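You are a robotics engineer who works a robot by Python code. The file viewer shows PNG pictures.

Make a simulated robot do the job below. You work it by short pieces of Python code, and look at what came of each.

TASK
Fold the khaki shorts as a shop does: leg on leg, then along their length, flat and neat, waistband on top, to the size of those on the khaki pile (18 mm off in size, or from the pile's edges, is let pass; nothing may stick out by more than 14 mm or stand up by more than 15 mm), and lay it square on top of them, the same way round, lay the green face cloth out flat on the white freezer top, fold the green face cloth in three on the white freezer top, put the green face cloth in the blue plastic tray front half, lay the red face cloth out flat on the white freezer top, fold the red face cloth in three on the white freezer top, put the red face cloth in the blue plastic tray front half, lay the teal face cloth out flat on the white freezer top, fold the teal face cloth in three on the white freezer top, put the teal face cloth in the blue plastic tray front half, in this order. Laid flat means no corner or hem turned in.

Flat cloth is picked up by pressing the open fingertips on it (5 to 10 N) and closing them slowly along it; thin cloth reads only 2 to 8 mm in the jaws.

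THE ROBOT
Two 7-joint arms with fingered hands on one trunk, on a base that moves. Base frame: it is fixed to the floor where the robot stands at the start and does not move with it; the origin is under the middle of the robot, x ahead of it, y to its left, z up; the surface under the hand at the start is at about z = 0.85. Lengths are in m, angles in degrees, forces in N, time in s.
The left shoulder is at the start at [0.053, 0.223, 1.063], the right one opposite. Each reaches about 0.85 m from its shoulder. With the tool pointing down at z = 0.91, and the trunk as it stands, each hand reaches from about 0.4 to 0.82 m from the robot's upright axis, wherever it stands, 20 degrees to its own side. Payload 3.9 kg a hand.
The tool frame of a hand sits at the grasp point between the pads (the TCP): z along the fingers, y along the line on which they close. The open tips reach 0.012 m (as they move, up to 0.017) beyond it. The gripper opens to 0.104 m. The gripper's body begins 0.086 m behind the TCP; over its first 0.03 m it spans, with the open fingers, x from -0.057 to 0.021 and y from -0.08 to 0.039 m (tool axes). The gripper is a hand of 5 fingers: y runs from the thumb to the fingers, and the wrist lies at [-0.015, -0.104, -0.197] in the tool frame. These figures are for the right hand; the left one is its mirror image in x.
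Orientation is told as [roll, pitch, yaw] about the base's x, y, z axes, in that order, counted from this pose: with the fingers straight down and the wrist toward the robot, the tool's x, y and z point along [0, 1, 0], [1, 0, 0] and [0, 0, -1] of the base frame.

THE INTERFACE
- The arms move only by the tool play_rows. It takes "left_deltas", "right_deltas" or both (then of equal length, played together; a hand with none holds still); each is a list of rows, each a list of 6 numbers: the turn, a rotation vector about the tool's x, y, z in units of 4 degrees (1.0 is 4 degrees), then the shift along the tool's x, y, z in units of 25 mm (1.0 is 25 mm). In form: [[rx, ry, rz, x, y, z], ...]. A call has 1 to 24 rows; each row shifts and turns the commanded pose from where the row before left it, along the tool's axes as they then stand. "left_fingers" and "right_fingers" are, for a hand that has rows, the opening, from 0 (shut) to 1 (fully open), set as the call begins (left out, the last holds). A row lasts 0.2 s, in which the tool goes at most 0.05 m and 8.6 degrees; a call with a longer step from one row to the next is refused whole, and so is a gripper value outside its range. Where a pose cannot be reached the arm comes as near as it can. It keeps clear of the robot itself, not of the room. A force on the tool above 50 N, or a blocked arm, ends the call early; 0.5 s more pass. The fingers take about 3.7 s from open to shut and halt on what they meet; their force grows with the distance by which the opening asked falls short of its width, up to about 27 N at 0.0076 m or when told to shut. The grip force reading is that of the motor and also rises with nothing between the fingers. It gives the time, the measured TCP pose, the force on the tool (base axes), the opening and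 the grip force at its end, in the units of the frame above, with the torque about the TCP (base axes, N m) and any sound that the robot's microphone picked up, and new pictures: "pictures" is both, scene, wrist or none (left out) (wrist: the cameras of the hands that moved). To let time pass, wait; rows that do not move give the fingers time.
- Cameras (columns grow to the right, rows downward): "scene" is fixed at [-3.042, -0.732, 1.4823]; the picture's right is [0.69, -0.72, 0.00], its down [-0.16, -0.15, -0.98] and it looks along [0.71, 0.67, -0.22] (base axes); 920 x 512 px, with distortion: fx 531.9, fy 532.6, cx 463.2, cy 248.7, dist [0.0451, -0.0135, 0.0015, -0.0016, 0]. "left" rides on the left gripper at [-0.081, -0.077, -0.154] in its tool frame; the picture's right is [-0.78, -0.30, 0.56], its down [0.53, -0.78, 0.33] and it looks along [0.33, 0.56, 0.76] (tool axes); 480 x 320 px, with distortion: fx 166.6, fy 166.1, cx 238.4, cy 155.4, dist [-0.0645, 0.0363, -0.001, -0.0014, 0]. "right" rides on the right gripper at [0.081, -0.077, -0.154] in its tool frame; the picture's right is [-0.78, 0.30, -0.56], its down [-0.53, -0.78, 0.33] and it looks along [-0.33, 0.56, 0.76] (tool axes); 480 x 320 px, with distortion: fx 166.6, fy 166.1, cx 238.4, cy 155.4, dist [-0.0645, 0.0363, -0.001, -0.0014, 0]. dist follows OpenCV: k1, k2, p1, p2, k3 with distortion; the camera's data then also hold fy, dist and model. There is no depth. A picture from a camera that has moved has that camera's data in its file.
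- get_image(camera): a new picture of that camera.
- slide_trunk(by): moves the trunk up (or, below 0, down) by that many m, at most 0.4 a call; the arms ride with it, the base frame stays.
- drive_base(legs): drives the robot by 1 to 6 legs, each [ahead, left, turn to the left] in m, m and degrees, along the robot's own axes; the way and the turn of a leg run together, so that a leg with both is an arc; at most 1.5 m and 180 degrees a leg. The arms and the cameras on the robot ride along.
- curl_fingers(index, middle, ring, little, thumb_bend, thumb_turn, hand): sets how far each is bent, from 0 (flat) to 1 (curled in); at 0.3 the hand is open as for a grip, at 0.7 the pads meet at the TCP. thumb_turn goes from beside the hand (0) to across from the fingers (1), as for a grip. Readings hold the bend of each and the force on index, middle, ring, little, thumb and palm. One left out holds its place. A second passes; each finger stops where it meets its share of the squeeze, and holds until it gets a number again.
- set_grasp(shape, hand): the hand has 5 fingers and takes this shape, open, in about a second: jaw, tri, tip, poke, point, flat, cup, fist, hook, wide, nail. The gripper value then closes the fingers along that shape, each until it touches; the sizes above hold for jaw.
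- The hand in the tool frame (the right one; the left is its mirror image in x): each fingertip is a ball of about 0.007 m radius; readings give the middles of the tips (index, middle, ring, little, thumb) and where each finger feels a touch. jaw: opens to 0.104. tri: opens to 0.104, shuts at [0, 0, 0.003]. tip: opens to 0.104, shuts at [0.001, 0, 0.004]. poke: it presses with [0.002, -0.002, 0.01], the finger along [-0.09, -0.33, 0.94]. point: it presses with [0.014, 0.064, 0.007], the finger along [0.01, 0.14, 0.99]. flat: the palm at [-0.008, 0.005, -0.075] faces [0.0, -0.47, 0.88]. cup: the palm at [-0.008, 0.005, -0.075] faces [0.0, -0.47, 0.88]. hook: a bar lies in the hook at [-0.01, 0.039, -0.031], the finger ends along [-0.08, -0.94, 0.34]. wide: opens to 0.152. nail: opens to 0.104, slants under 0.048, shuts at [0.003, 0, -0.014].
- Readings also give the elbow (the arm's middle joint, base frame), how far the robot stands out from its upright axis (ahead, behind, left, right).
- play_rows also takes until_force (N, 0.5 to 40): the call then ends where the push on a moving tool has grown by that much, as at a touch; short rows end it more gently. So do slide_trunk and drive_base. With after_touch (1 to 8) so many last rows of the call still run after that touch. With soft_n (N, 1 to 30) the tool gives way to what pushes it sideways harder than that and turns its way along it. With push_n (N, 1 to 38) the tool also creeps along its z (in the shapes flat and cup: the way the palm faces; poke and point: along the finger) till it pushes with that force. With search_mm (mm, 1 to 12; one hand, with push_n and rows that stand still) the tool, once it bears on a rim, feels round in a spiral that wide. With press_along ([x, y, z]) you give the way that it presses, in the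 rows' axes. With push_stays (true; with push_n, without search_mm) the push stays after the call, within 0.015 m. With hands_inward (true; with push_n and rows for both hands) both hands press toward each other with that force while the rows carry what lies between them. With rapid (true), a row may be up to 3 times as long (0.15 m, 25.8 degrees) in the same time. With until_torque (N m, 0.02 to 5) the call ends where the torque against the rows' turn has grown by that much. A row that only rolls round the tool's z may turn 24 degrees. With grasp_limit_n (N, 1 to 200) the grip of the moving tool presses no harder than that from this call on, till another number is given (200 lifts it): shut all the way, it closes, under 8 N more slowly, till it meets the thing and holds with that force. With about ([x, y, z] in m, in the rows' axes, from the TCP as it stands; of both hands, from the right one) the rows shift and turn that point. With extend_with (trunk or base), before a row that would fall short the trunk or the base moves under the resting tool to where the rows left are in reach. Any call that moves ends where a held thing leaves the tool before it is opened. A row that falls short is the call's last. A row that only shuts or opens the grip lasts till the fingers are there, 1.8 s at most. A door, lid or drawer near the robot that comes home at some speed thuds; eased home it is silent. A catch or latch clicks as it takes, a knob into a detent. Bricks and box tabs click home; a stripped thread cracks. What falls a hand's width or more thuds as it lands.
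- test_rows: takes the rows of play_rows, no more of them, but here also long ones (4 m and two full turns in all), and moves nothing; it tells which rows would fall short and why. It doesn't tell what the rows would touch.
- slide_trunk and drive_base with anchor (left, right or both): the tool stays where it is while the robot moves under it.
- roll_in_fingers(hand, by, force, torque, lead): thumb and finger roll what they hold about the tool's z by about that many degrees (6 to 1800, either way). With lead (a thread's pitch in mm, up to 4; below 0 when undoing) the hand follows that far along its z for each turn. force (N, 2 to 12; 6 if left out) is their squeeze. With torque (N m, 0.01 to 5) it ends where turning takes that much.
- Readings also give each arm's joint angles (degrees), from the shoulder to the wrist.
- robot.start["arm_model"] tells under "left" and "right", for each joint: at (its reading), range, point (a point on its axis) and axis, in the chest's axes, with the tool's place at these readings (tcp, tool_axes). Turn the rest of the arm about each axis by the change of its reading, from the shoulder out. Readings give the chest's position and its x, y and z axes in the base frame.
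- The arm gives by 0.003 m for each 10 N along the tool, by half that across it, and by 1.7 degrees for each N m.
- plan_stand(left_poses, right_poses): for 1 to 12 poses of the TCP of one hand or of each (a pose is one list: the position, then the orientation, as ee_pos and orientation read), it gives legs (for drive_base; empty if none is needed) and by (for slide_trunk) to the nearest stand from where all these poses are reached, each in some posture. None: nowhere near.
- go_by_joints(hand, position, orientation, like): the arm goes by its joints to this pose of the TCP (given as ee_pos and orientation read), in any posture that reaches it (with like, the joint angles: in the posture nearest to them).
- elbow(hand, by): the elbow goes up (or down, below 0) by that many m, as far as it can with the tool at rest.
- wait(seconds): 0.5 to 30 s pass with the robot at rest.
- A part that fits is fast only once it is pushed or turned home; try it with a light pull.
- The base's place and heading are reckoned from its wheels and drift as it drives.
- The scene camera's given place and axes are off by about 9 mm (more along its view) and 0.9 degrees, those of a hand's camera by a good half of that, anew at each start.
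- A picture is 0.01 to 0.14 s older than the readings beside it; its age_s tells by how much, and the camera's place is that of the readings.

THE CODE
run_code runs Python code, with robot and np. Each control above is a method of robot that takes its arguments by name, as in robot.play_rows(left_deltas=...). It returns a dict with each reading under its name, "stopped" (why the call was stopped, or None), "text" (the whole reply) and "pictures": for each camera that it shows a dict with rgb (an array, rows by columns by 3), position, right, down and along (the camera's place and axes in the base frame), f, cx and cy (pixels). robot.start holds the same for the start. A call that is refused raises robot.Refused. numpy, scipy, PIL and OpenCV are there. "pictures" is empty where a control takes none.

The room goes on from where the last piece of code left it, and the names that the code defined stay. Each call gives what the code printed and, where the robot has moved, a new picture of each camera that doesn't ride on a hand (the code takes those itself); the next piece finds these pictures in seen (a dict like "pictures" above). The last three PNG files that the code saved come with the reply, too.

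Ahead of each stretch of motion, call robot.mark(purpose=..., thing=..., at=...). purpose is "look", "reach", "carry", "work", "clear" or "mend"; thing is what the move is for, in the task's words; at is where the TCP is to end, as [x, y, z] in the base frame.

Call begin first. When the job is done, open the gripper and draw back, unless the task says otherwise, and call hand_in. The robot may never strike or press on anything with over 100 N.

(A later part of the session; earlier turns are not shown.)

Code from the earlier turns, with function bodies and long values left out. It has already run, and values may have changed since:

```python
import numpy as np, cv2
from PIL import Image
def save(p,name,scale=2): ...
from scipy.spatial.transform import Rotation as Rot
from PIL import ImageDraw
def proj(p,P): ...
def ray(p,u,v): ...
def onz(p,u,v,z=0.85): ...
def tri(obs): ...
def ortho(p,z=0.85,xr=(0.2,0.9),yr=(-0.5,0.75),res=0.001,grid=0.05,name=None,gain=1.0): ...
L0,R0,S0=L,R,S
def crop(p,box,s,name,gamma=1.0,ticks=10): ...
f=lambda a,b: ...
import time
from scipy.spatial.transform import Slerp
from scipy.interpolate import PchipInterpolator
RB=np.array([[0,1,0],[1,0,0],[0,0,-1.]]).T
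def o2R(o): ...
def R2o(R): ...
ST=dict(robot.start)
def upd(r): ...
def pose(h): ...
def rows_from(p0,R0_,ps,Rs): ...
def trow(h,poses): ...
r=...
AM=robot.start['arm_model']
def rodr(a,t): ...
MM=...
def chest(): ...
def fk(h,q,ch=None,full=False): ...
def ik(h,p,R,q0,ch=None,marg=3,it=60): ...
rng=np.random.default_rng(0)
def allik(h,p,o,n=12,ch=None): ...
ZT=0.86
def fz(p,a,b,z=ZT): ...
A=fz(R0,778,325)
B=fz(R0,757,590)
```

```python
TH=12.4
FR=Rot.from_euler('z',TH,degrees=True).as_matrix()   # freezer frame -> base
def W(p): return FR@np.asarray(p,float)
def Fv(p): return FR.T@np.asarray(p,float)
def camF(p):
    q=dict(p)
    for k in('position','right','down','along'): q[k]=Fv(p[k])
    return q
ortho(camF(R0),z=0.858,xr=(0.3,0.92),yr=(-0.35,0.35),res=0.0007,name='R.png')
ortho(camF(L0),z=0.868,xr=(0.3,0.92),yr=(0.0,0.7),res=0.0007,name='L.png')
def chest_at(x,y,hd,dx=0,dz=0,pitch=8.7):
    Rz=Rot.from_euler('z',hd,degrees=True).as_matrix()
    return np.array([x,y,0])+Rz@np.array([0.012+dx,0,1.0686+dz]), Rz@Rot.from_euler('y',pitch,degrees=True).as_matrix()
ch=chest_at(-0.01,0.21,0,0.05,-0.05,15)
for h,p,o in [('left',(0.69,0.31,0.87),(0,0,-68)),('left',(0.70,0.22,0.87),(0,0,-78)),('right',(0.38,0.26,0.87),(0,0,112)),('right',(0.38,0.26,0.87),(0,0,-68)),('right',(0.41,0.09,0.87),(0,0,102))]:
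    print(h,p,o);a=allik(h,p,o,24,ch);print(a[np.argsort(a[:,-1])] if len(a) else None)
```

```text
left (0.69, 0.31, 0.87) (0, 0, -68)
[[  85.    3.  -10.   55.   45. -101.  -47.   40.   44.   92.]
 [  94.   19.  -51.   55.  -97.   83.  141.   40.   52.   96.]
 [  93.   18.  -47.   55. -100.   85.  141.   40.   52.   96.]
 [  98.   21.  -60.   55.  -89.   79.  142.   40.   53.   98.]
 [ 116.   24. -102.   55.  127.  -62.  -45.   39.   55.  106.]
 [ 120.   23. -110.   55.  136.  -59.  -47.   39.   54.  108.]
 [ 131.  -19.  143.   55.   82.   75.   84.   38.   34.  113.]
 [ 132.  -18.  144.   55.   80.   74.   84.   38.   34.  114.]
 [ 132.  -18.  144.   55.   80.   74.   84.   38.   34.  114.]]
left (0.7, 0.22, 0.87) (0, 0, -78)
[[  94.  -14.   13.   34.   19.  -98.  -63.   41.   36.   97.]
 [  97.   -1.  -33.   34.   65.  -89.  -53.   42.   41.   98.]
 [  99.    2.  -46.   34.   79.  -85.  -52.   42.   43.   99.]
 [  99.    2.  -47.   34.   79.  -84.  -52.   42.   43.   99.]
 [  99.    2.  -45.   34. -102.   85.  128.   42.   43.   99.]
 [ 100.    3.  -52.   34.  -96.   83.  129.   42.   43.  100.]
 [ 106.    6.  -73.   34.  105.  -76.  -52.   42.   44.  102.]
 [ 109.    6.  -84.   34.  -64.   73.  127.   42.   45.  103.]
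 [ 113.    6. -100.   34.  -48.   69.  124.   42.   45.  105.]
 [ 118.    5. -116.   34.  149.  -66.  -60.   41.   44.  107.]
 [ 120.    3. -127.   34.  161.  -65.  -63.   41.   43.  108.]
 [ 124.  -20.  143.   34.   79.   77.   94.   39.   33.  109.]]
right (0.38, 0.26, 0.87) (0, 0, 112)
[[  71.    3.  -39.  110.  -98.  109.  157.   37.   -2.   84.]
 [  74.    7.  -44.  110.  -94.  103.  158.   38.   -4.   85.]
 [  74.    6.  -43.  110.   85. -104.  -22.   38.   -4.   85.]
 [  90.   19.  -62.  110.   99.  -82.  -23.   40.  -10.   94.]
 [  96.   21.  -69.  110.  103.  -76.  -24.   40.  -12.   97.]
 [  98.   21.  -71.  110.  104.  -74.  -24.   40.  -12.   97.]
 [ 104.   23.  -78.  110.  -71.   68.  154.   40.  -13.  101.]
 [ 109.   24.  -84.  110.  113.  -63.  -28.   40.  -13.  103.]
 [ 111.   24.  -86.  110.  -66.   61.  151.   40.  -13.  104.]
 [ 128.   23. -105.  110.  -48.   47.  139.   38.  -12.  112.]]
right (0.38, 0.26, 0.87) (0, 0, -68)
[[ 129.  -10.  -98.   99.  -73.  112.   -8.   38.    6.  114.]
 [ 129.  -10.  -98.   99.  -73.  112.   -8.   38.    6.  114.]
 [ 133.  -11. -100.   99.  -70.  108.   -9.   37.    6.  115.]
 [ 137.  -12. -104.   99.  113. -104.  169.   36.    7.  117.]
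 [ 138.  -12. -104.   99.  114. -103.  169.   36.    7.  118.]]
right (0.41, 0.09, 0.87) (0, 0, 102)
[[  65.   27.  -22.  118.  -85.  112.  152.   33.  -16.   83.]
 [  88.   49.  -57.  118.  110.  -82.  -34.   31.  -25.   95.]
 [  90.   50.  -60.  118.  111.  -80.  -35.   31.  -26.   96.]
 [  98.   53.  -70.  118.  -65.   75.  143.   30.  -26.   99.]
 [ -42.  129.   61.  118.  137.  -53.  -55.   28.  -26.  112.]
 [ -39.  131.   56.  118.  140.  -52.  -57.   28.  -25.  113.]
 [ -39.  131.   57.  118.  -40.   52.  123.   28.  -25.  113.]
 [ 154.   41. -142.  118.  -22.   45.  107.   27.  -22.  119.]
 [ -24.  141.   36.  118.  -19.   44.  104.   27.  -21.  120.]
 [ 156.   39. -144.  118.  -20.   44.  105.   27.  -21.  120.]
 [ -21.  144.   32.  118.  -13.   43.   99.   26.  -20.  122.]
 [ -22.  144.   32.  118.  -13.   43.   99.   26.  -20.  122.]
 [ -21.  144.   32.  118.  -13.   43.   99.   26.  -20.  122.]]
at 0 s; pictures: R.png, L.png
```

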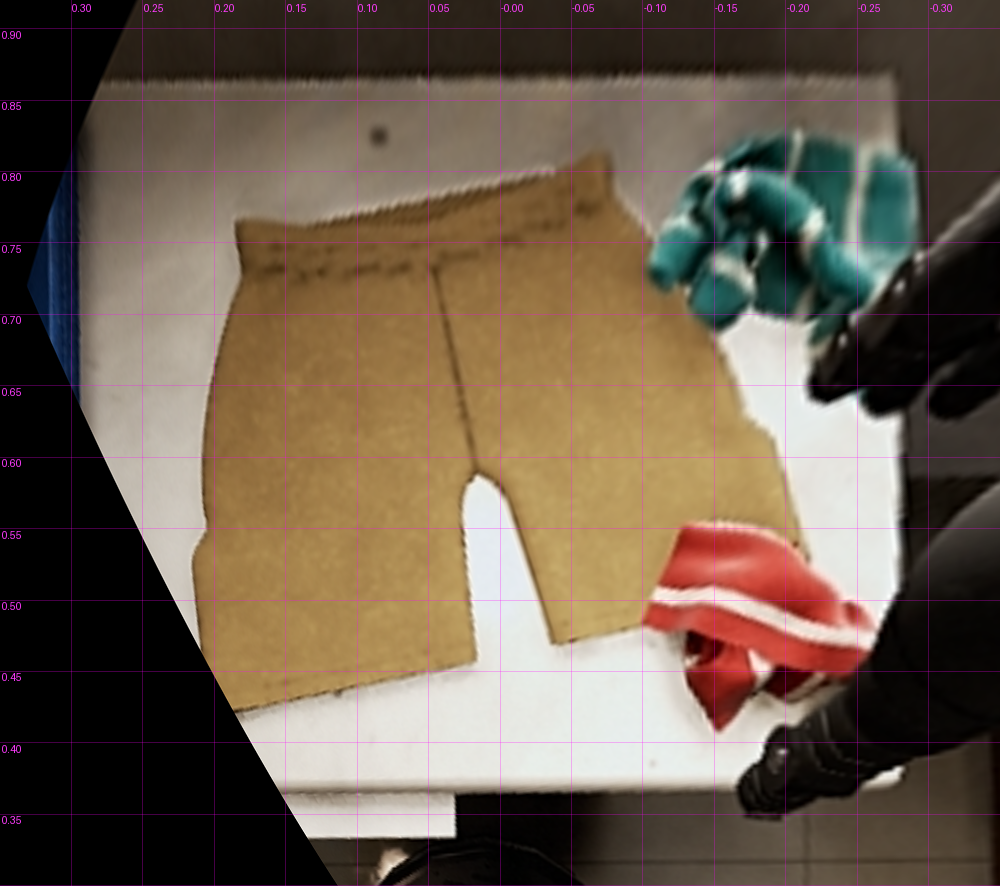

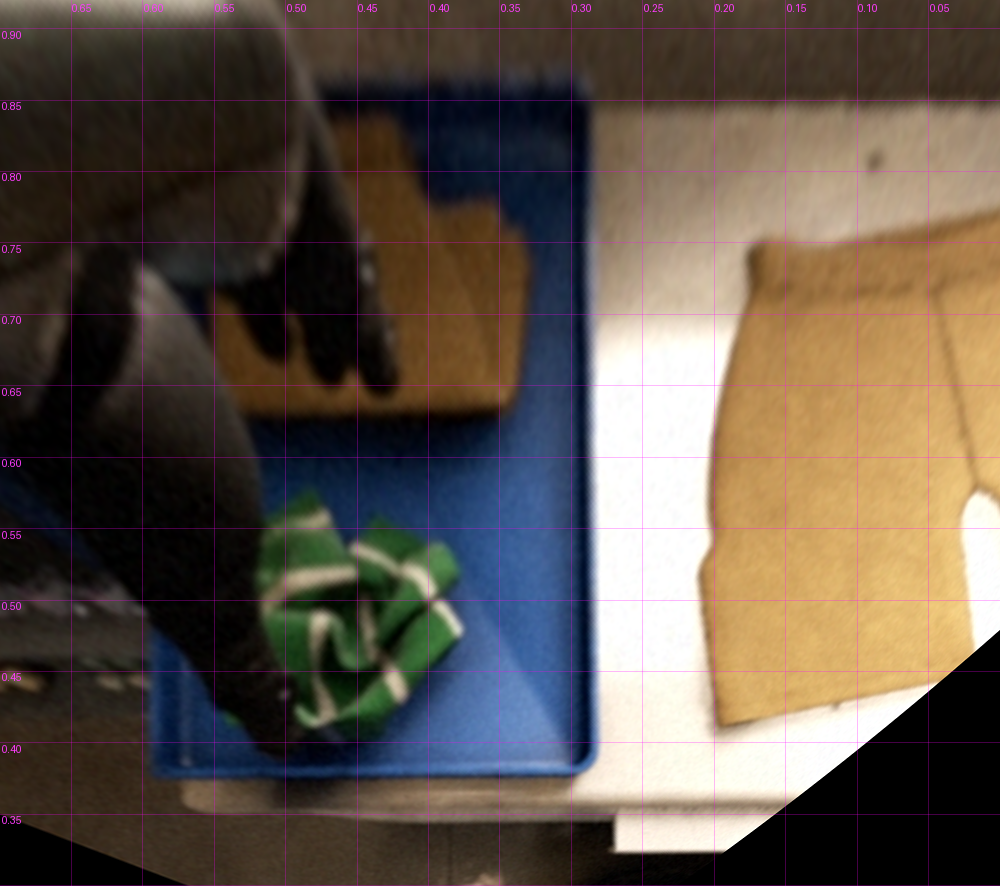

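```python
CAM={'left':dict(t=np.array([-0.081,-0.077,-0.154])),'right':dict(t=np.array([0.081,-0.077,-0.154]))}
for h,p in(('left',L0),('right',R0)):
    a=np.array(robot.start[h+'_ee_pos']);A=o2R(robot.start[h+'_orientation'])
    CAM[h]['t']=A.T@(p['position']-a);CAM[h]['R']=A.T@np.array([p['right'],p['down'],p['along']]).T
def vcam(h,p,R):
    C=R@CAM[h]['R'];q=dict(L0);q.update(position=p+R@CAM[h]['t'],right=C[:,0],down=C[:,1],along=C[:,2]);return q
polyL=np.array([(0,575),(235,555),(440,420),(540,350),(600,355),(720,415),(720,450),(660,520),(830,700),(810,750),(740,735),(560,640),(400,900),(380,960),(0,960)])/3
MASK={'left':np.zeros((320,480),np.uint8)};cv2.fillPoly(MASK['left'],[polyL.astype(np.int32)],1)
MASK['left']=cv2.dilate(MASK['left'],np.ones((11,11),np.uint8));MASK['right']=MASK['left'][:,::-1].copy()
def vis(h,p,R,P):
    c=vcam(h,np.asarray(p,float),R);uv=proj(c,P);ok=(uv[:,0]>5)&(uv[:,0]<474)&(uv[:,1]>5)&(uv[:,1]<314)&((P-c['position'])@c['along']>0.05)
    u=np.clip(uv[:,0],0,479).astype(int);v=np.clip(uv[:,1],0,319).astype(int)
    return ok&(MASK[h][v,u]==0),uv
PP=np.array([W((u,v,0.885)) for u in np.linspace(.62,.83,5) for v in np.linspace(.33,.55,5)])
res=[]
for x in np.arange(0.36,0.66,0.03):
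  for y in np.arange(0.45,0.70,0.03):
    for z in(1.0,1.05,1.1):
      for yaw in range(-20,50,10):
        ok,uv=vis('left',(x,y,z),o2R((0,0,yaw)),PP)
        if ok.all(): res.append((cv2.contourArea(cv2.convexHull(uv.astype(np.float32)))**.5,x,y,z,yaw))
res=np.array(res)
for ym in(0.55,0.61,0.67):
    a=res[res[:,2]<=ym];print(ym);print(a[np.argsort(-a[:,0])][:6])
```

```text
0.55
[[84.3674  0.48    0.54    1.1    40.    ]
 [82.2592  0.45    0.54    1.1    40.    ]
 [81.7713  0.36    0.54    1.05   40.    ]
 [80.1851  0.42    0.54    1.1    40.    ]
 [78.1636  0.39    0.54    1.1    40.    ]
 [76.2132  0.36    0.54    1.1    40.    ]]
0.61
[[119.6834   0.48     0.6      1.      40.    ]
 [115.6168   0.45     0.6      1.      40.    ]
 [111.8667   0.42     0.6      1.      40.    ]
 [108.4706   0.39     0.6      1.      40.    ]
 [107.0599   0.48     0.6      1.05    40.    ]
 [103.8218   0.45     0.6      1.05    40.    ]]
0.67
[[144.5372   0.51     0.66     1.      30.    ]
 [139.6743   0.63     0.66     1.1     30.    ]
 [137.2635   0.63     0.66     1.05   -10.    ]
 [137.1058   0.6      0.66     1.05    10.    ]
 [136.631    0.51     0.66     1.05    40.    ]
 [135.638    0.48     0.66     1.      30.    ]]
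at 0 s; pictures: none, as the robot has not moved
```

```python
def show(r,hands=('left','right')):
    upd(r)
    print('t',r.get('t'),'stopped',r.get('stopped'))
    for h in hands:
        p,R=pose(h)
        print(h,'F',np.round(Fv(p),4),'oF',np.round(R2o(FR.T@R),1),'force',ST[h+'_wrist_force'],'open',ST[h+'_opening'],'grip',ST[h+'_gripper_force'],'ff',ST[h+'_finger forces'],'q',ST[h+'_joint angles'],'elb',ST[h+'_elbow'])
    extra=[k for k in r if k not in robot.start and k!='taken']
    for k in extra: print('  ',k,':',r[k])
    return r
t0=time.time()
robot.mark(purpose='reach',thing='khaki shorts',at=[0.38,0.26,0.95])
r=show(robot.drive_base(legs=[[-0.010,0.20,0]],anchor='left'))
print(ST['robot x, y, heading'])
r=show(robot.slide_trunk(by=-0.07))
print(ST['chest position'],ST['chest axes'],ST['trunk travel left (down, up)'],ST['stands out'],time.time()-t0)
PIC=[L0,R0]
def snap(h):
    p=robot.get_image(camera=h)['pictures'][h];p=dict(p);p['hand']=h;p['pose']=pose(h);p['t']=ST['t'];PIC.append(p);return p
L0['hand']='left';R0['hand']='right'
L=snap('left');R=snap('right');save(L,'L.png');save(R,'R.png')
```

```text
t 4.4 stopped None
left F [0.4366 0.4198 1.061 ] oF [ -0.1   0.  -12.6] force [0.2, 0.1, 0.0] open 0.1037 grip 0.0 ff [0.0, 0.1, 0.0, 0.0, 0.0, 0.0] q [-46.5, 99.1, 102.5, 133.5, 96.9, -97.7, 52.9] elb [0.101, 0.744, 1.107]
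right F [0.4635 0.12   1.1015] oF [ -0.2   0.1 -12.4] force [0.1, 0.0, -0.2] open 0.1037 grip 0.1 ff [0.1, 0.0, 0.0, 0.0, 0.1, 0.0] q [132.5, 16.7, -82.5, 102.2, -91.5, 97.1, -94.9] elb [0.307, -0.098, 1.244]
[-0.0076, 0.1991, -0.1]
t 5.9 stopped None
left F [0.4355 0.419  0.9923] oF [ -0.2  -0.1 -12.6] force [0.5, -0.1, 0.1] open 0.1037 grip 0.1 ff [0.0, 0.1, 0.0, 0.0, 0.0, 0.0] q [14.5, 98.7, 52.4, 135.8, 105.0, -94.6, 52.7] elb [0.09, 0.745, 1.047]
right F [0.4623 0.1199 1.0328] oF [ -0.2  -0.1 -12.5] force [0.6, 0.2, -0.1] open 0.1037 grip 0.0 ff [0.0, 0.1, 0.0, 0.0, 0.0, 0.1] q [134.6, 14.8, -71.9, 105.5, -93.3, 107.5, -91.1] elb [0.353, -0.088, 1.144]
[0.0384, 0.2022, 0.9918] [[0.9642, -0.0026, -0.2653], [0.0022, 1.0, -0.0016], [0.2653, 0.0009, 0.9642]] [-0.116, 0.275] [0.51, 0.44, 0.62, 0.35] 6.550298452377319
at 6 s; pictures: scene, L.png, R.png
```

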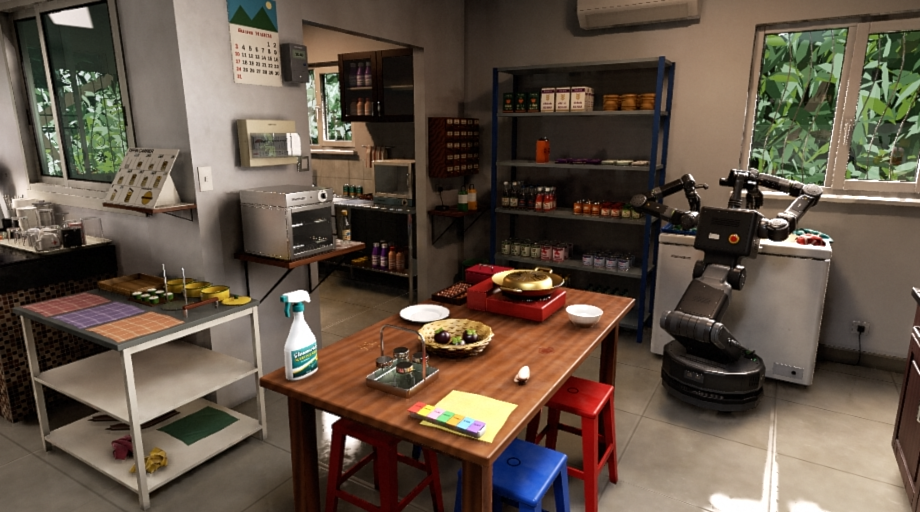

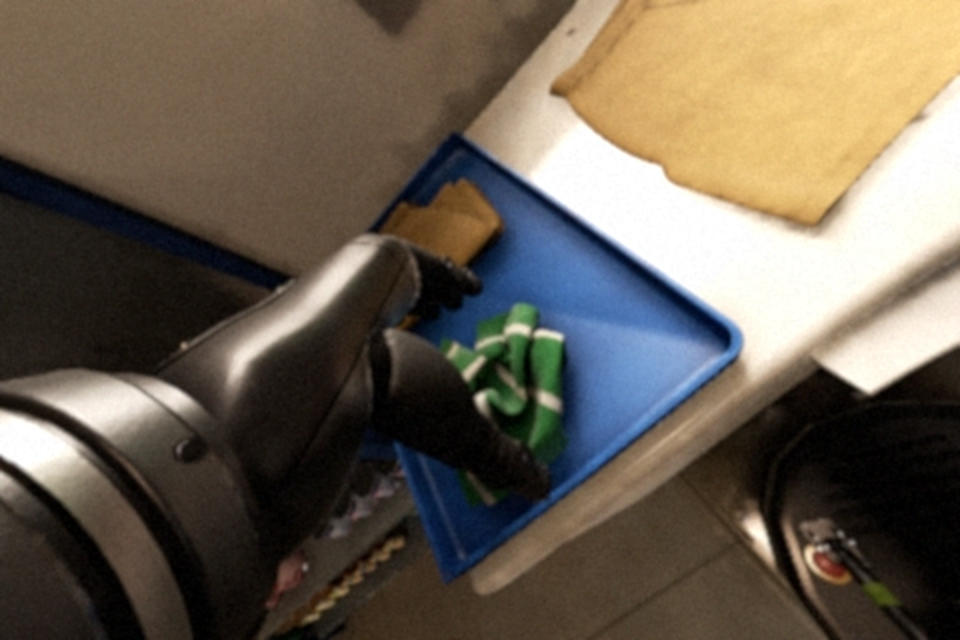

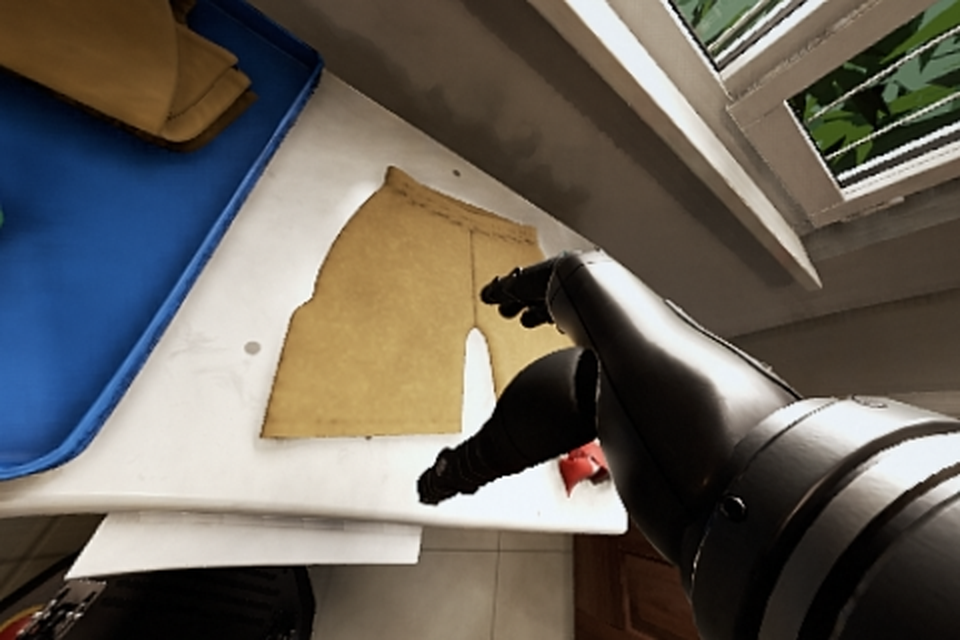

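```python
def RF(yaw,pitch=0,roll=0,ty=0,tx=0):
    "orientation in freezer frame; ty, tx = extra tilts about the tool's own y, x"
    return FR@o2R((roll,pitch,yaw))@Rot.from_euler('y',ty,degrees=True).as_matrix()@Rot.from_euler('x',tx,degrees=True).as_matrix()
def jpath(h,q1):
    q0=np.array(ST[h+'_joint angles'])
    for s in np.linspace(0,1,9):
        p,Rr,pts,_=fk(h,q0+(q1-q0)*s,full=True);print('  ',np.round(Fv(p),3),'z',np.round(Fv(Rr[:,2]),2),'elb',np.round(Fv(pts[3]),2),'wr',np.round(Fv(pts[5]),2))
pl=W((0.735,0.19,0.94));Rl=RF(-80,ty=8);print(Fv(Rl[:,2]))
ql,e=ik('left',pl,Rl,(105,22,-75,60,100,-75,-45));print(ql,e);jpath('left',ql)
pr=W((0.44,0.19,0.95));Rr_=RF(100)
for q0 in[(109,24,-84,110,113,-63,-28),(128,23,-105,110,132,-47,-41)]:
    qr,e=ik('right',pr,Rr_,q0);print(qr,e);jpath('right',qr)
```

```text
[ 0.1371  0.0242 -0.9903]
[112.8429  28.0273 -71.9322  58.1078 100.6399 -77.7097 -38.6931] 6.485468808963577e-06
   [0.435 0.417 0.994] z [ 0. -0. -1.] elb [0.25 0.71 1.05] wr [0.34 0.45 1.19]
   [0.47  0.441 0.998] z [-0.04 -0.18 -0.98] elb [0.25 0.71 1.  ] wr [0.38 0.52 1.19]
   [0.512 0.453 0.987] z [-0.08 -0.33 -0.94] elb [0.27 0.71 0.95] wr [0.44 0.57 1.16]
   [0.558 0.442 0.967] z [-0.12 -0.42 -0.9 ] elb [0.31 0.69 0.91] wr [0.5  0.59 1.13]
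   [0.604 0.405 0.946] z [-0.17 -0.45 -0.88] elb [0.35 0.65 0.9 ] wr [0.56 0.57 1.09]
   [0.645 0.348 0.93 ] z [-0.19 -0.42 -0.89] elb [0.4  0.61 0.9 ] wr [0.63 0.51 1.08]
   [0.677 0.283 0.921] z [-0.16 -0.32 -0.93] elb [0.44 0.57 0.93] wr [0.67 0.44 1.08]
   [0.705 0.226 0.922] z [-0.05 -0.17 -0.98] elb [0.47 0.52 0.97] wr [0.7  0.36 1.1 ]
   [0.735 0.19  0.94 ] z [ 0.14  0.02 -0.99] elb [0.48 0.47 1.03] wr [0.7  0.29 1.14]
[118.7395  15.9881 -76.3952  95.1459 123.0758 -73.3173 -29.9447] 2.008342844561909e-06
   [0.461 0.117 1.034] z [ 0. -0. -1.] elb [ 0.33 -0.16  1.14] wr [0.36 0.13 1.23]
   [0.38  0.216 1.021] z [-0.44  0.4  -0.81] elb [ 0.33 -0.17  1.13] wr [0.37 0.12 1.22]
   [0.313 0.289 1.093] z [-0.7   0.68 -0.24] elb [ 0.34 -0.17  1.12] wr [0.39 0.12 1.22]
   [0.324 0.323 1.204] z [-0.51  0.76  0.41] elb [ 0.34 -0.17  1.11] wr [0.4  0.11 1.21]
   [0.418 0.319 1.273] z [0.08 0.67 0.74] elb [ 0.34 -0.17  1.1 ] wr [0.42 0.11 1.2 ]
   [0.535 0.293 1.246] z [0.71 0.49 0.51] elb [ 0.35 -0.17  1.09] wr [0.43 0.1  1.19]
   [0.594 0.262 1.134] z [ 0.94  0.33 -0.13] elb [ 0.35 -0.17  1.08] wr [0.45 0.1  1.17]
   [0.553 0.231 1.01 ] z [ 0.63  0.18 -0.76] elb [ 0.35 -0.18  1.07] wr [0.46 0.09 1.16]
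   [0.44 0.19 0.95] z [ 0.  0. -1.] elb [ 0.36 -0.18  1.06] wr [0.47 0.09 1.15]
[134.5     16.9957 -96.0499  95.1472 141.5863 -61.2031 -41.8493] 1.992246072578246e-06
   [0.461 0.117 1.034] z [ 0. -0. -1.] elb [ 0.33 -0.16  1.14] wr [0.36 0.13 1.23]
   [0.375 0.205 1.013] z [-0.46  0.34 -0.82] elb [ 0.33 -0.16  1.14] wr [0.37 0.12 1.22]
   [0.306 0.278 1.073] z [-0.72  0.62 -0.3 ] elb [ 0.33 -0.17  1.14] wr [0.39 0.12 1.21]
   [0.315 0.324 1.174] z [-0.54  0.78  0.32] elb [ 0.33 -0.17  1.14] wr [0.4  0.12 1.2 ]
   [0.408 0.334 1.24 ] z [0.04 0.76 0.65] elb [ 0.33 -0.17  1.14] wr [0.42 0.12 1.19]
   [0.525 0.311 1.216] z [0.67 0.59 0.45] elb [ 0.33 -0.17  1.14] wr [0.43 0.11 1.18]
   [0.587 0.268 1.113] z [ 0.92  0.36 -0.15] elb [ 0.33 -0.17  1.14] wr [0.45 0.1  1.17]
   [0.551 0.225 0.999] z [ 0.64  0.14 -0.76] elb [ 0.33 -0.17  1.14] wr [0.46 0.1  1.16]
   [0.44 0.19 0.95] z [ 0.  0. -1.] elb [ 0.33 -0.17  1.14] wr [0.47 0.09 1.15]
at 6 s; pictures: none, as the robot has not moved
```

```python
def mkpath(p0,R0_,wps,vmax=0.035,wmax=7.0,n=None,ease=True):
    "wps: list of (p,R) in base; smooth curve through them, returns lists"
    P=[np.asarray(p0,float)]+[np.asarray(w[0],float) for w in wps];Rs=[R0_]+[w[1] for w in wps]
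    d=[max(np.linalg.norm(P[i+1]-P[i])/vmax,np.degrees(Rot.from_matrix(Rs[i].T@Rs[i+1]).magnitude())/wmax,1e-3) for i in range(len(wps))]
    return P,Rs,np.array(d)
def sample(P,Rs,d,n,ease=True):
    s=np.r_[0,np.cumsum(d)];t=np.arange(1,n+1)/n
    if ease and n>=4: t=t-0.45*np.sin(2*np.pi*t)/(2*np.pi)
    t=np.clip(t*s[-1],0,s[-1])
    ps=PchipInterpolator(s,np.array(P))(t) if len(P)>2 else np.array(P[0])+np.outer(t/s[-1],P[1]-P[0])
    return ps,Slerp(s,Rot.from_matrix(np.array(Rs)))(t).as_matrix()
CMD={}
def start_pose(h):
    return CMD.get(h) or pose(h)
def plan(left=None,right=None,v=0.03,w=5.5,n=None,ease=True):
    H={h:x for h,x in(('left',left),('right',right)) if x is not None}
    G={h:mkpath(*start_pose(h),x,v,w) for h,x in H.items()}
    if len(G)==2 and len(left)==len(right):
        d=np.maximum(G['left'][2],G['right'][2]);G={h:(g[0],g[1],d) for h,g in G.items()}
    n=n or max(1,int(np.ceil(max(g[2].sum() for g in G.values()))))
    while True:
        out={h:rows_from(*start_pose(h),*sample(*g,n,ease)) for h,g in G.items()}
        a=np.vstack(list(out.values()))
        if np.linalg.norm(a[:,:3],axis=1).max()*4<8.5 and np.linalg.norm(a[:,3:],axis=1).max()*.025<0.049: return out
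        n+=1
def test(left=None,right=None,**k):
    o=plan(left,right,**k);n=len(next(iter(o.values())))
    if n>24: o={h:rows_from(*start_pose(h),*sample(*mkpath(*start_pose(h),x),24,False)) for h,x in(('left',left),('right',right)) if x is not None}
    print(n,'rows:',robot.test_rows(**{h+'_deltas':x for h,x in o.items()})['text'].split('fingertips')[0][:700])
def move(left=None,right=None,lf=None,rf=None,v=0.03,w=5.5,n=None,ease=True,hold=0,quiet=False,**kw):
    o=plan(left,right,v,w,n,ease)
    for h in o: o[h]=o[h]+[[0.]*6]*hold
    N=len(next(iter(o.values())));k=-(-N//24);m=-(-N//k)
    for i in range(0,N,m):
        a={h+'_deltas':x[i:i+m] for h,x in o.items()}
        if i==0:
            if lf is not None:a['left_fingers']=lf
            if rf is not None:a['right_fingers']=rf
        r=upd(robot.play_rows(**a,**kw))
        if r['stopped']:break
    if not quiet: show(r,tuple(o))
    return r
for y in(30,40,50): test(right=[(W((0.45,0.12,1.02)),RF(y))])
q,e=ik('right',W((0.45,0.12,1.02)),RF(40),ST['right_joint angles']);print(q,e)
sv=ST['right_joint angles'];ST['right_joint angles']=q
qr,e=ik('right',W((0.44,0.15,0.98)),RF(100),(134,20,-100,100,140,-55,-41));print(qr,e);jpath('right',qr);ST['right_joint angles']=sv
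```

```text
8 rows: every row is in reach
right 
10 rows: every row is in reach
right 
12 rows: every row is in reach
right 
[ 120.8163   24.5431  -61.1311  109.2426  -86.3811   87.9976 -142.8449] 4.1711343587042385e-06
[137.1402  22.3327 -95.5926  94.5508 144.9555 -66.8419 -44.8927] 6.324544984386749e-05
   [0.45 0.12 1.02] z [ 0.  0. -1.] elb [ 0.33 -0.22  1.07] wr [0.38 0.04 1.22]
   [0.361 0.202 1.053] z [-0.49  0.36 -0.8 ] elb [ 0.33 -0.22  1.08] wr [0.39 0.05 1.21]
   [0.316 0.251 1.148] z [-0.78  0.59 -0.21] elb [ 0.32 -0.21  1.09] wr [0.4  0.05 1.21]
   [0.357 0.268 1.249] z [-0.58  0.67  0.46] elb [ 0.32 -0.21  1.1 ] wr [0.42 0.06 1.2 ]
   [0.465 0.26  1.289] z [0.04 0.61 0.79] elb [ 0.32 -0.21  1.11] wr [0.43 0.06 1.2 ]
   [0.573 0.233 1.236] z [0.7  0.45 0.55] elb [ 0.32 -0.21  1.12] wr [0.44 0.06 1.19]
   [0.611 0.2   1.121] z [ 0.96  0.26 -0.1 ] elb [ 0.31 -0.2   1.13] wr [0.45 0.06 1.19]
   [0.555 0.172 1.015] z [ 0.66  0.1  -0.75] elb [ 0.31 -0.2   1.14] wr [0.46 0.06 1.18]
   [0.44 0.15 0.98] z [ 0. -0. -1.] elb [ 0.3  -0.2   1.14] wr [0.47 0.05 1.18]
at 6 s; pictures: scene
```

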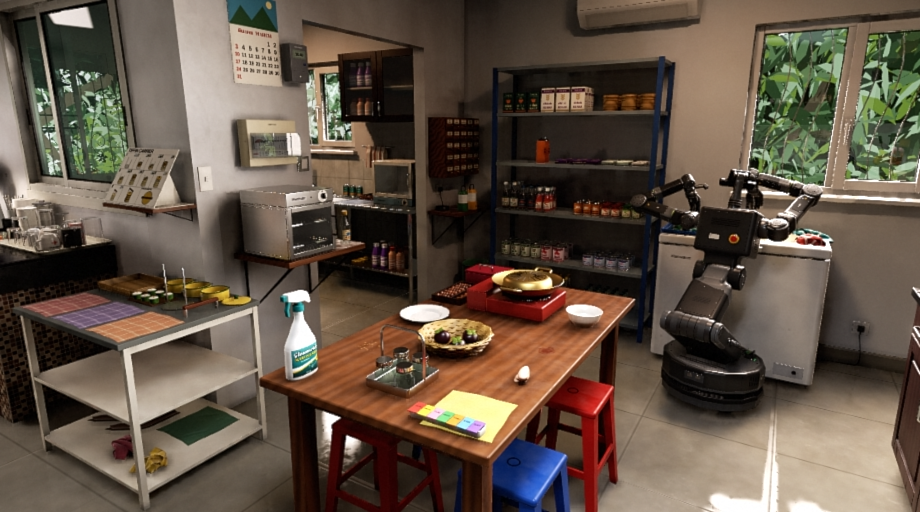

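```python
def jdev(h,q0,q1):
    ps=np.array([fk(h,q0+(q1-q0)*s)[0] for s in np.linspace(0,1,21)]);a,b=ps[0],ps[-1]
    t=np.clip((ps-a)@(b-a)/max((b-a)@(b-a),1e-9),0,1);dev=np.linalg.norm(ps-a-np.outer(t,b-a),axis=1).max()
    return round(dev,3),round(min(a[2],b[2])-ps[:,2].min(),3),round(np.linalg.norm(np.diff(ps,axis=0),axis=1).sum(),3),np.round((ps@FR).max(0),2),np.round((ps@FR).min(0),2)
q0=np.array(ST['right_joint angles'])
for z in(0.95,0.99):
 for q1 in(140,155,165):
  qa,e=ik('right',W((0.45,0.12,z)),RF(45),(q1,25,-60-(q1-120)*1.5,105,-50,55,-150))
  qb,e2=ik('right',W((0.44,0.18,0.95)),RF(100),(q1,20,-60-(q1-120)*1.5,100,150,-50,-55))
  print(np.round(qa),np.round(qb),e<1e-3,e2<1e-3);print('   ',jdev('right',q0,qa),jdev('right',qa,qb))
```

```text
[ 145.   31. -102.  117.  -73.   51. -151.] [ 140.   18. -103.   96.  149.  -59.  -48.] True True
    (np.float64(0.003), np.float64(0.0), np.float64(0.085), array([0.46, 0.12, 1.03]), array([0.45, 0.12, 0.95])) (np.float64(0.253), np.float64(0.004), np.float64(0.789), array([0.62, 0.27, 1.17]), array([0.4 , 0.12, 0.95]))
[ 156.   28. -114.  117.  -64.   42. -156.] [ 146.   16. -111.   96.  158.  -56.  -55.] True True
    (np.float64(0.01), np.float64(0.0), np.float64(0.091), array([0.46, 0.13, 1.03]), array([0.44, 0.12, 0.95])) (np.float64(0.239), np.float64(0.007), np.float64(0.733), array([0.62, 0.26, 1.14]), array([0.42, 0.12, 0.94]))
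[ 161.   26. -119.  117.  -57.   37. -160.] [ 148.   15. -113.   96.  161.  -55.  -57.] True True
    (np.float64(0.016), np.float64(0.001), np.float64(0.102), array([0.46, 0.13, 1.03]), array([0.44, 0.12, 0.95])) (np.float64(0.235), np.float64(0.007), np.float64(0.707), array([0.63, 0.26, 1.13]), array([0.43, 0.12, 0.94]))
[ 147.   31.  -97.  112.  -67.   56. -154.] [ 140.   18. -103.   96.  149.  -59.  -48.] True True
    (np.float64(0.003), np.float64(0.0), np.float64(0.048), array([0.46, 0.12, 1.03]), array([0.45, 0.12, 0.99])) (np.float64(0.264), np.float64(0.001), np.float64(0.814), array([0.62, 0.27, 1.2 ]), array([0.39, 0.12, 0.95]))
[ 157.   29. -109.  112.  -58.   48. -160.] [ 146.   16. -111.   96.  158.  -56.  -55.] True True
    (np.float64(0.01), np.float64(0.004), np.float64(0.062), array([0.46, 0.12, 1.03]), array([0.44, 0.12, 0.99])) (np.float64(0.247), np.float64(0.003), np.float64(0.762), array([0.62, 0.27, 1.18]), array([0.41, 0.12, 0.95]))
[ 162.   27. -115.  112.  -52.   43. -164.] [ 148.   15. -113.   96.  161.  -55.  -57.] True True
    (np.float64(0.017), np.float64(0.008), np.float64(0.076), array([0.46, 0.13, 1.03]), array([0.44, 0.12, 0.98])) (np.float64(0.24), np.float64(0.004), np.float64(0.736), array([0.63, 0.26, 1.17]), array([0.43, 0.12, 0.95]))
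at 6 s; pictures: none, as the robot has not moved
```

```python
from scipy.optimize import minimize
qb,e2=ik('right',W((0.44,0.17,0.96)),RF(100),(130,20,-92,100,138,-62,-40));print(qb)
def cost(qa):
    c=0
    for a,b in((q0,qa),(qa,qb)):
        T=[fk('right',a+(b-a)*s) for s in np.linspace(0,1,9)];ps=np.array([t[0] for t in T])
        c+=np.linalg.norm(np.diff(ps,axis=0),axis=1).sum()+0.08*sum(Rot.from_matrix(T[i][1].T@T[i+1][1]).magnitude() for i in range(8))
        A,B=ps[0],ps[-1];t=np.clip((ps-A)@(B-A)/max((B-A)@(B-A),1e-9),0,1);dev=np.linalg.norm(ps-A-np.outer(t,B-A),axis=1).max()
        c+=20*max(0,dev-0.16)+20*max(0,0.95-ps[:,2].min())+10*max(0,(ps@FR)[:,1].max()-0.25)+0.0005*np.abs(b-a).max()
    return c
for g in(0.3,0.5,0.7):
    o=minimize(cost,q0+(qb-q0)*g,method='Powell',bounds=[(a+5,b-5) for a,b in MM['right']['rng']],options=dict(maxfev=900))
    qa=o.x;print(o.fun,np.round(qa),jdev('right',q0,qa),jdev('right',qa,qb));p,Rr=fk('right',qa);print(Fv(p),Fv(Rr[:,2]))
```

```text
[131.9229  20.0649 -91.596   95.5352 138.6131 -65.6077 -40.3368]
1.3273462296849659 [ 93.  26. -68.  87. -24.  57. -22.] (np.float64(0.086), np.float64(0.025), np.float64(0.23), array([0.55, 0.21, 1.03]), array([0.44, 0.12, 0.99])) (np.float64(0.161), np.float64(0.001), np.float64(0.522), array([0.67, 0.19, 1.14]), array([0.44, 0.17, 0.96]))
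[0.5505 0.1859 1.0142] [0.3037 0.8711 0.3859]
1.2285390184446388 [101.  39. -87. 103.  -3.  40.   9.] (np.float64(0.095), np.float64(0.0), np.float64(0.245), array([0.52, 0.2 , 1.03]), array([0.41, 0.12, 0.95])) (np.float64(0.146), np.float64(0.001), np.float64(0.401), array([0.65, 0.17, 1.03]), array([0.44, 0.16, 0.95]))
[0.5159 0.1661 0.9509] [ 0.5638  0.8226 -0.0732]
1.1896087336993568 [116.  45. -96. 114.   3.  30.  40.] (np.float64(0.083), np.float64(0.0), np.float64(0.213), array([0.47, 0.19, 1.03]), array([0.4 , 0.12, 0.97])) (np.float64(0.143), np.float64(0.01), np.float64(0.366), array([0.61, 0.17, 1.03]), array([0.44, 0.15, 0.95]))
[0.4745 0.1529 0.9696] [ 0.5233  0.7429 -0.4174]
at 6 s; pictures: none, as the robot has not moved
```

```python
def segcost(a,b,h='right'):
    T=[fk(h,a+(b-a)*s) for s in np.linspace(0,1,9)];ps=np.array([t[0] for t in T])
    return np.linalg.norm(np.diff(ps,axis=0),axis=1).sum(),sum(Rot.from_matrix(T[i][1].T@T[i+1][1]).magnitude() for i in range(8)),ps
def cost2(x):
    a=x[:7];b=x[7:];c=0
    for u,v in((q0,a),(a,b),(b,qb)):
        l,ro,ps=segcost(u,v);c+=l+0.15*ro+20*max(0,0.95-ps[:,2].min())+0.0002*np.abs(v-u).max()
    return c
x0=np.array([160,25,-115,110,-70,10,-150,160,25,-115,110,110,-10,30.])
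o=minimize(cost2,x0,method='L-BFGS-B',bounds=[(a+6,b-6) for a,b in MM['right']['rng']]*2,options=dict(maxiter=150,eps=1e-2,maxfun=4000))
a,b=o.x[:7],o.x[7:];print(o.fun,np.round(a),np.round(b))
for u,v in((q0,a),(a,b),(b,qb)):
    print(jdev('right',u,v),np.degrees(segcost(u,v)[1]));p,Rr,pts,_=fk('right',v,full=True);print('   ',Fv(p),R2o(FR.T@Rr),Fv(pts[3]))
```

```text
1.3832574814035175 [ 154.   48. -126.  124.  -44.   24. -101.] [ 164.   18. -126.  121.   82.    4.   -5.]
(np.float64(0.037), np.float64(0.022), np.float64(0.129), array([0.46, 0.12, 1.03]), array([0.43, 0.1 , 0.95])) 76.56602142868249
    [0.4517 0.0966 0.9716] [65.254  29.7923 -4.1875] [ 0.1792 -0.3001  1.1474]
(np.float64(0.057), np.float64(0.0), np.float64(0.182), array([0.5 , 0.21, 1.03]), array([0.45, 0.1 , 0.97])) 197.4171174277067
    [0.4844 0.2069 0.9809] [-50.2967  -4.7774 105.0495] [ 0.2206 -0.1625  1.2455]
(np.float64(0.044), np.float64(0.01), np.float64(0.14), array([0.52, 0.21, 0.98]), array([0.44, 0.17, 0.95])) 61.77455855691954
    [0.44 0.17 0.96] [-0.0005  0.0002 99.9999] [ 0.3236 -0.1917  1.122 ]
at 6 s; pictures: none, as the robot has not moved
```

```python
for y in(-50,-60,-70,-80):
    print(y);test(right=[(W((0.44,0.17,0.95)),RF(y)),(W((0.44,0.19,0.87)),RF(y))])
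for y in(-60,-70,-80):
    a=allik('right',W((0.44,0.19,0.87)),R2o(RF(y)),30);print(y);print(a[np.argsort(np.abs(a[:,5]))][:4] if len(a) else None)
```

```text
-50
10 rows: every row is in reach
right 
-60
12 rows: every row is in reach
right 
-70
14 rows: every row is in reach
right 
-80
16 rows: every row is in reach
right 
-60
[[ 141.  -11. -101.   98.  104. -101.  148.   34.    6.  116.]
 [ 134.  -10.  -96.   98.  -81.  109.  -30.   36.    5.  113.]
 [ 132.  -10.  -95.   98.  -82.  110.  -30.   36.    5.  112.]
 [ 132.  -10.  -95.   98.   97. -111.  150.   36.    5.  112.]]
-70
[[ 147.  -15. -108.   93.  115.  -97.  152.   31.    8.  118.]
 [ 133.  -12.  -97.   93.  -77.  111.  -23.   36.    7.  113.]
 [ 132.  -12.  -96.   93.  -77.  112.  -23.   36.    6.  112.]]
-80
[[ 154.  -20. -115.   89.  128.  -93.  153.   28.   11.  120.]
 [ 154.  -20. -115.   89.  128.  -93.  153.   28.   11.  120.]
 [ 142.  -16. -105.   89.  -64.  104.  -20.   33.    8.  116.]
 [ 137.  -15. -102.   89.  -68.  109.  -18.   34.    8.  114.]]
at 6 s; pictures: scene
```

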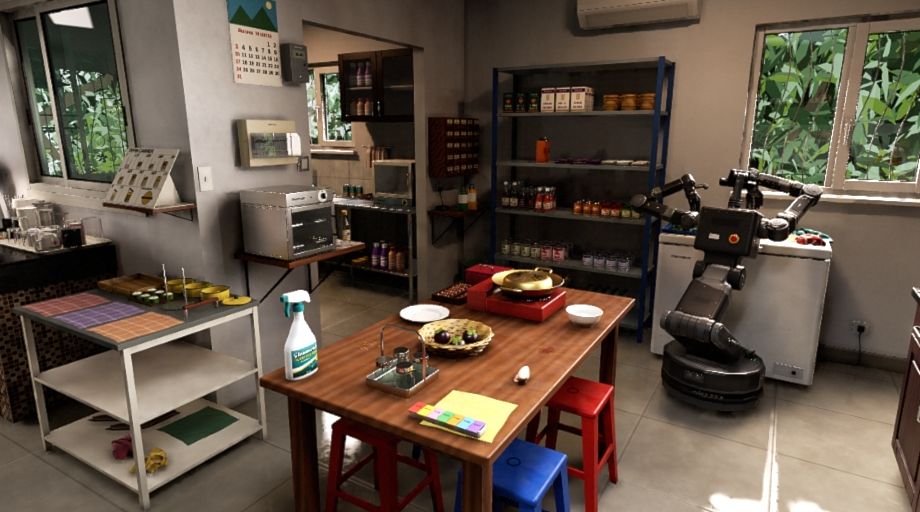

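```python
for P,y,qq in[((0.55,0.36,1.0),-35,(120,60,-75,110,90,-80,20)),((0.62,0.30,0.98),-55,(135,45,-105,95,110,-65,0)),((0.72,0.21,0.95),-80,(135,25,-125,60,150,-60,-55))]:
    q,e=ik('left',W(P),RF(y),qq);print(np.round(q),e);jpath('left',q)
```

```text
[126.  69. -71. 114.  97. -88.  27.] 0.00016510142734556832
   [0.435 0.417 0.994] z [ 0. -0. -1.] elb [0.25 0.71 1.05] wr [0.34 0.45 1.19]
   [0.447 0.43  0.993] z [-0.01 -0.07 -1.  ] elb [0.24 0.71 1.02] wr [0.35 0.48 1.19]
   [0.46  0.435 0.99 ] z [-0.02 -0.14 -0.99] elb [0.25 0.71 1.  ] wr [0.37 0.5  1.18]
   [0.475 0.431 0.986] z [-0.04 -0.19 -0.98] elb [0.26 0.71 0.99] wr [0.39 0.51 1.18]
   [0.491 0.421 0.984] z [-0.05 -0.21 -0.98] elb [0.28 0.7  0.98] wr [0.41 0.51 1.17]
   [0.506 0.404 0.984] z [-0.06 -0.21 -0.98] elb [0.3  0.69 0.98] wr [0.43 0.5  1.17]
   [0.521 0.386 0.986] z [-0.06 -0.17 -0.98] elb [0.32 0.68 0.99] wr [0.45 0.48 1.17]
   [0.536 0.37  0.992] z [-0.04 -0.1  -0.99] elb [0.34 0.67 1.01] wr [0.46 0.46 1.18]
   [0.55 0.36 1.  ] z [-0. -0. -1.] elb [0.35 0.66 1.04] wr [0.47 0.43 1.2 ]
[ 141.   56. -102.   96.  112.  -68.   -2.] 0.00018906692044907633
   [0.435 0.417 0.994] z [ 0. -0. -1.] elb [0.25 0.71 1.05] wr [0.34 0.45 1.19]
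   [0.452 0.424 0.99 ] z [-0.05 -0.13 -0.99] elb [0.25 0.71 1.02] wr [0.36 0.49 1.18]
   [0.473 0.42  0.984] z [-0.09 -0.24 -0.97] elb [0.26 0.71 0.99] wr [0.4  0.52 1.17]
   [0.496 0.402 0.977] z [-0.14 -0.32 -0.94] elb [0.28 0.7  0.97] wr [0.44 0.52 1.15]
   [0.519 0.373 0.973] z [-0.17 -0.34 -0.92] elb [0.31 0.69 0.96] wr [0.48 0.51 1.14]
   [0.541 0.34  0.971] z [-0.19 -0.32 -0.93] elb [0.34 0.67 0.97] wr [0.51 0.48 1.14]
   [0.563 0.31  0.97 ] z [-0.17 -0.25 -0.95] elb [0.37 0.65 1.  ] wr [0.54 0.45 1.15]
   [0.588 0.293 0.971] z [-0.11 -0.14 -0.98] elb [0.39 0.63 1.04] wr [0.56 0.41 1.16]
   [0.62 0.3  0.98] z [ 0. -0. -1.] elb [0.38 0.62 1.09] wr [0.57 0.39 1.18]
[ 136.   26. -125.   54.  153.  -67.  -53.] 4.991858053778237e-05
   [0.435 0.417 0.994] z [ 0. -0. -1.] elb [0.25 0.71 1.05] wr [0.34 0.45 1.19]
   [0.454 0.425 0.981] z [-0.17 -0.21 -0.96] elb [0.25 0.71 0.99] wr [0.4  0.52 1.18]
   [0.482 0.412 0.965] z [-0.32 -0.38 -0.87] elb [0.28 0.7  0.95] wr [0.46 0.56 1.14]
   [0.515 0.374 0.949] z [-0.44 -0.47 -0.76] elb [0.32 0.68 0.92] wr [0.54 0.55 1.09]
   [0.546 0.317 0.935] z [-0.54 -0.46 -0.71] elb [0.37 0.64 0.91] wr [0.61 0.5  1.05]
   [0.573 0.253 0.921] z [-0.57 -0.4  -0.72] elb [0.42 0.6  0.94] wr [0.66 0.43 1.03]
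   [0.603 0.203 0.907] z [-0.51 -0.3  -0.81] elb [0.46 0.55 0.99] wr [0.69 0.36 1.04]
   [0.651 0.185 0.906] z [-0.32 -0.17 -0.93] elb [0.47 0.5  1.05] wr [0.71 0.32 1.07]
   [0.72 0.21 0.95] z [ 0. -0. -1.] elb [0.45 0.46 1.13] wr [0.72 0.32 1.15]
at 6 s; pictures: none, as the robot has not moved
```

```python
robot.mark(purpose='reach',thing='khaki shorts',at=list(W((0.735,0.17,0.91))))
r=show(robot.go_by_joints(hand='left',position=list(W((0.62,0.30,0.98))),orientation=list(R2o(RF(-55))),like=[135,56,-95,96,108,-72,0]),('left',))
L=snap('left');save(L,'L1.png')
wl=[(W((0.73,0.175,0.915)),RF(-80,ty=5))];wr=[(W((0.445,0.19,0.915)),RF(-78))]
test(wl,wr)
print(Fv(wl[0][1][:,2]))
```

```text
t 11.3 stopped None
left F [0.6202 0.2997 0.9799] oF [ -0.1  -0.1 -55.1] force [0.1, 0.0, 0.0] open 0.1037 grip 0.0 ff [0.0, 0.0, 0.0, 0.0, 0.0, 0.0] q [130.8, 56.6, -88.7, 96.5, 106.8, -73.4, 0.7] elb [0.254, 0.686, 1.068]
12 rows: every row is in reach
left 
[ 0.0858  0.0151 -0.9962]
at 11 s; pictures: scene, L1.png
```

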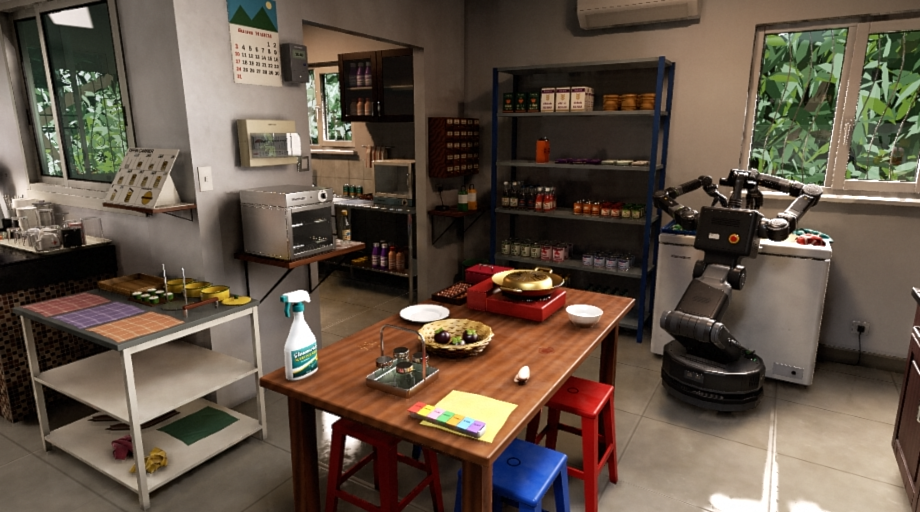

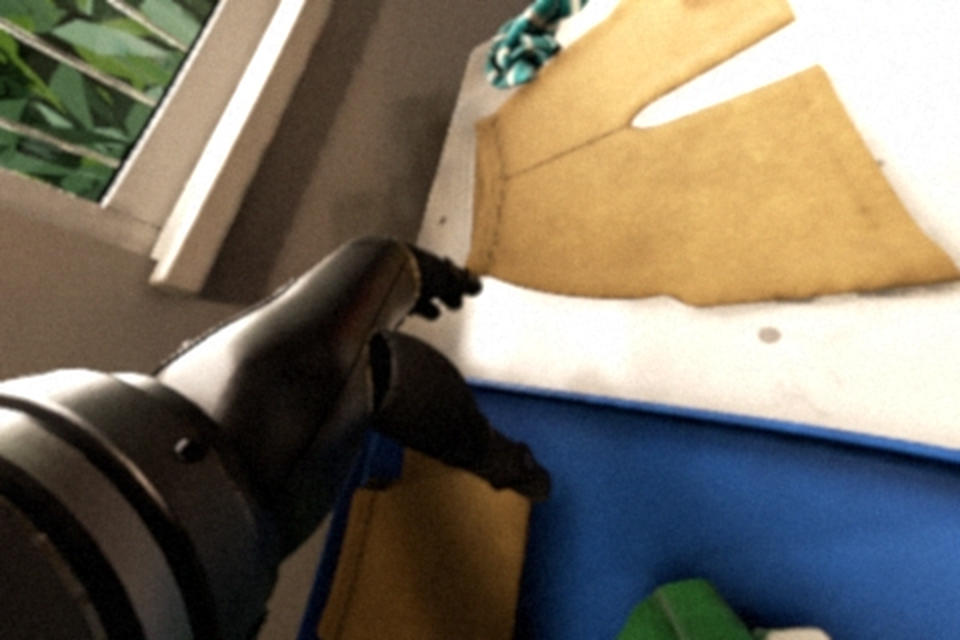

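```python
print(len(PIC))
def sheet(items,name,s=10,hw=12,cols=8):
    tiles=[]
    for p,uv,lab in items:
        u,v=int(round(uv[0])),int(round(uv[1]))
        a=cv2.copyMakeBorder(np.asarray(p['rgb']).astype(np.uint8),40,40,40,40,cv2.BORDER_CONSTANT)[v+40-hw:v+41+hw,u+40-hw:u+41+hw]
        if a.shape[:2]!=(2*hw+1,2*hw+1): a=np.zeros((2*hw+1,2*hw+1,3),np.uint8)
        I=Image.fromarray(a).resize(((2*hw+1)*s,)*2,Image.BICUBIC);D=ImageDraw.Draw(I)
        cx,cy=(uv[0]-u+hw+.5)*s,(uv[1]-v+hw+.5)*s
        D.ellipse([cx-2,cy-2,cx+2,cy+2],fill=(255,0,255));D.text((2,2),lab+' %.1f,%.1f'%tuple(uv),fill=(255,0,255));tiles.append(np.array(I))
    while len(tiles)%cols:tiles.append(tiles[0]*0)
    Image.fromarray(np.vstack([np.hstack(tiles[i:i+cols]) for i in range(0,len(tiles),cols)])).save(name)
g=lambda a,b:((a+.5)/2-.5,(b+.5)/2-.5)
OBS={'A':{0:f(880,104),1:f(496,178),2:g(572,32),3:g(456,173),4:g(442,220)},
'B':{0:f(1313,270),1:f(232,538),2:g(919,119),3:g(368,438),4:g(880,162)},
'C':{3:g(252,348),4:g(769,335)},
'hemLo':{0:f(1200,394),2:g(815,224),3:g(261,437)},
'hemLi':{1:f(420,549),3:g(461,433),4:g(820,65)},
'hemRi':{1:f(500,555),4:g(795,20)},
'wL':{0:f(857,188),1:f(352,148),2:g(551,92),3:g(389,166)},
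'hanL':{0:f(1252,604),2:g(870,394),3:g(66,579)},
'hanR':{1:f(306,745),3:g(417,564)},
'crotch':{0:f(1182,78),1:f(482,398),3:g(474,327),4:g(631,124)}}
sheet([(PIC[i],uv,k+str(i)) for k,d in OBS.items() for i,uv in d.items()],'S.png',s=8,hw=10)
```

```text
5
at 11 s; pictures: S.png
```

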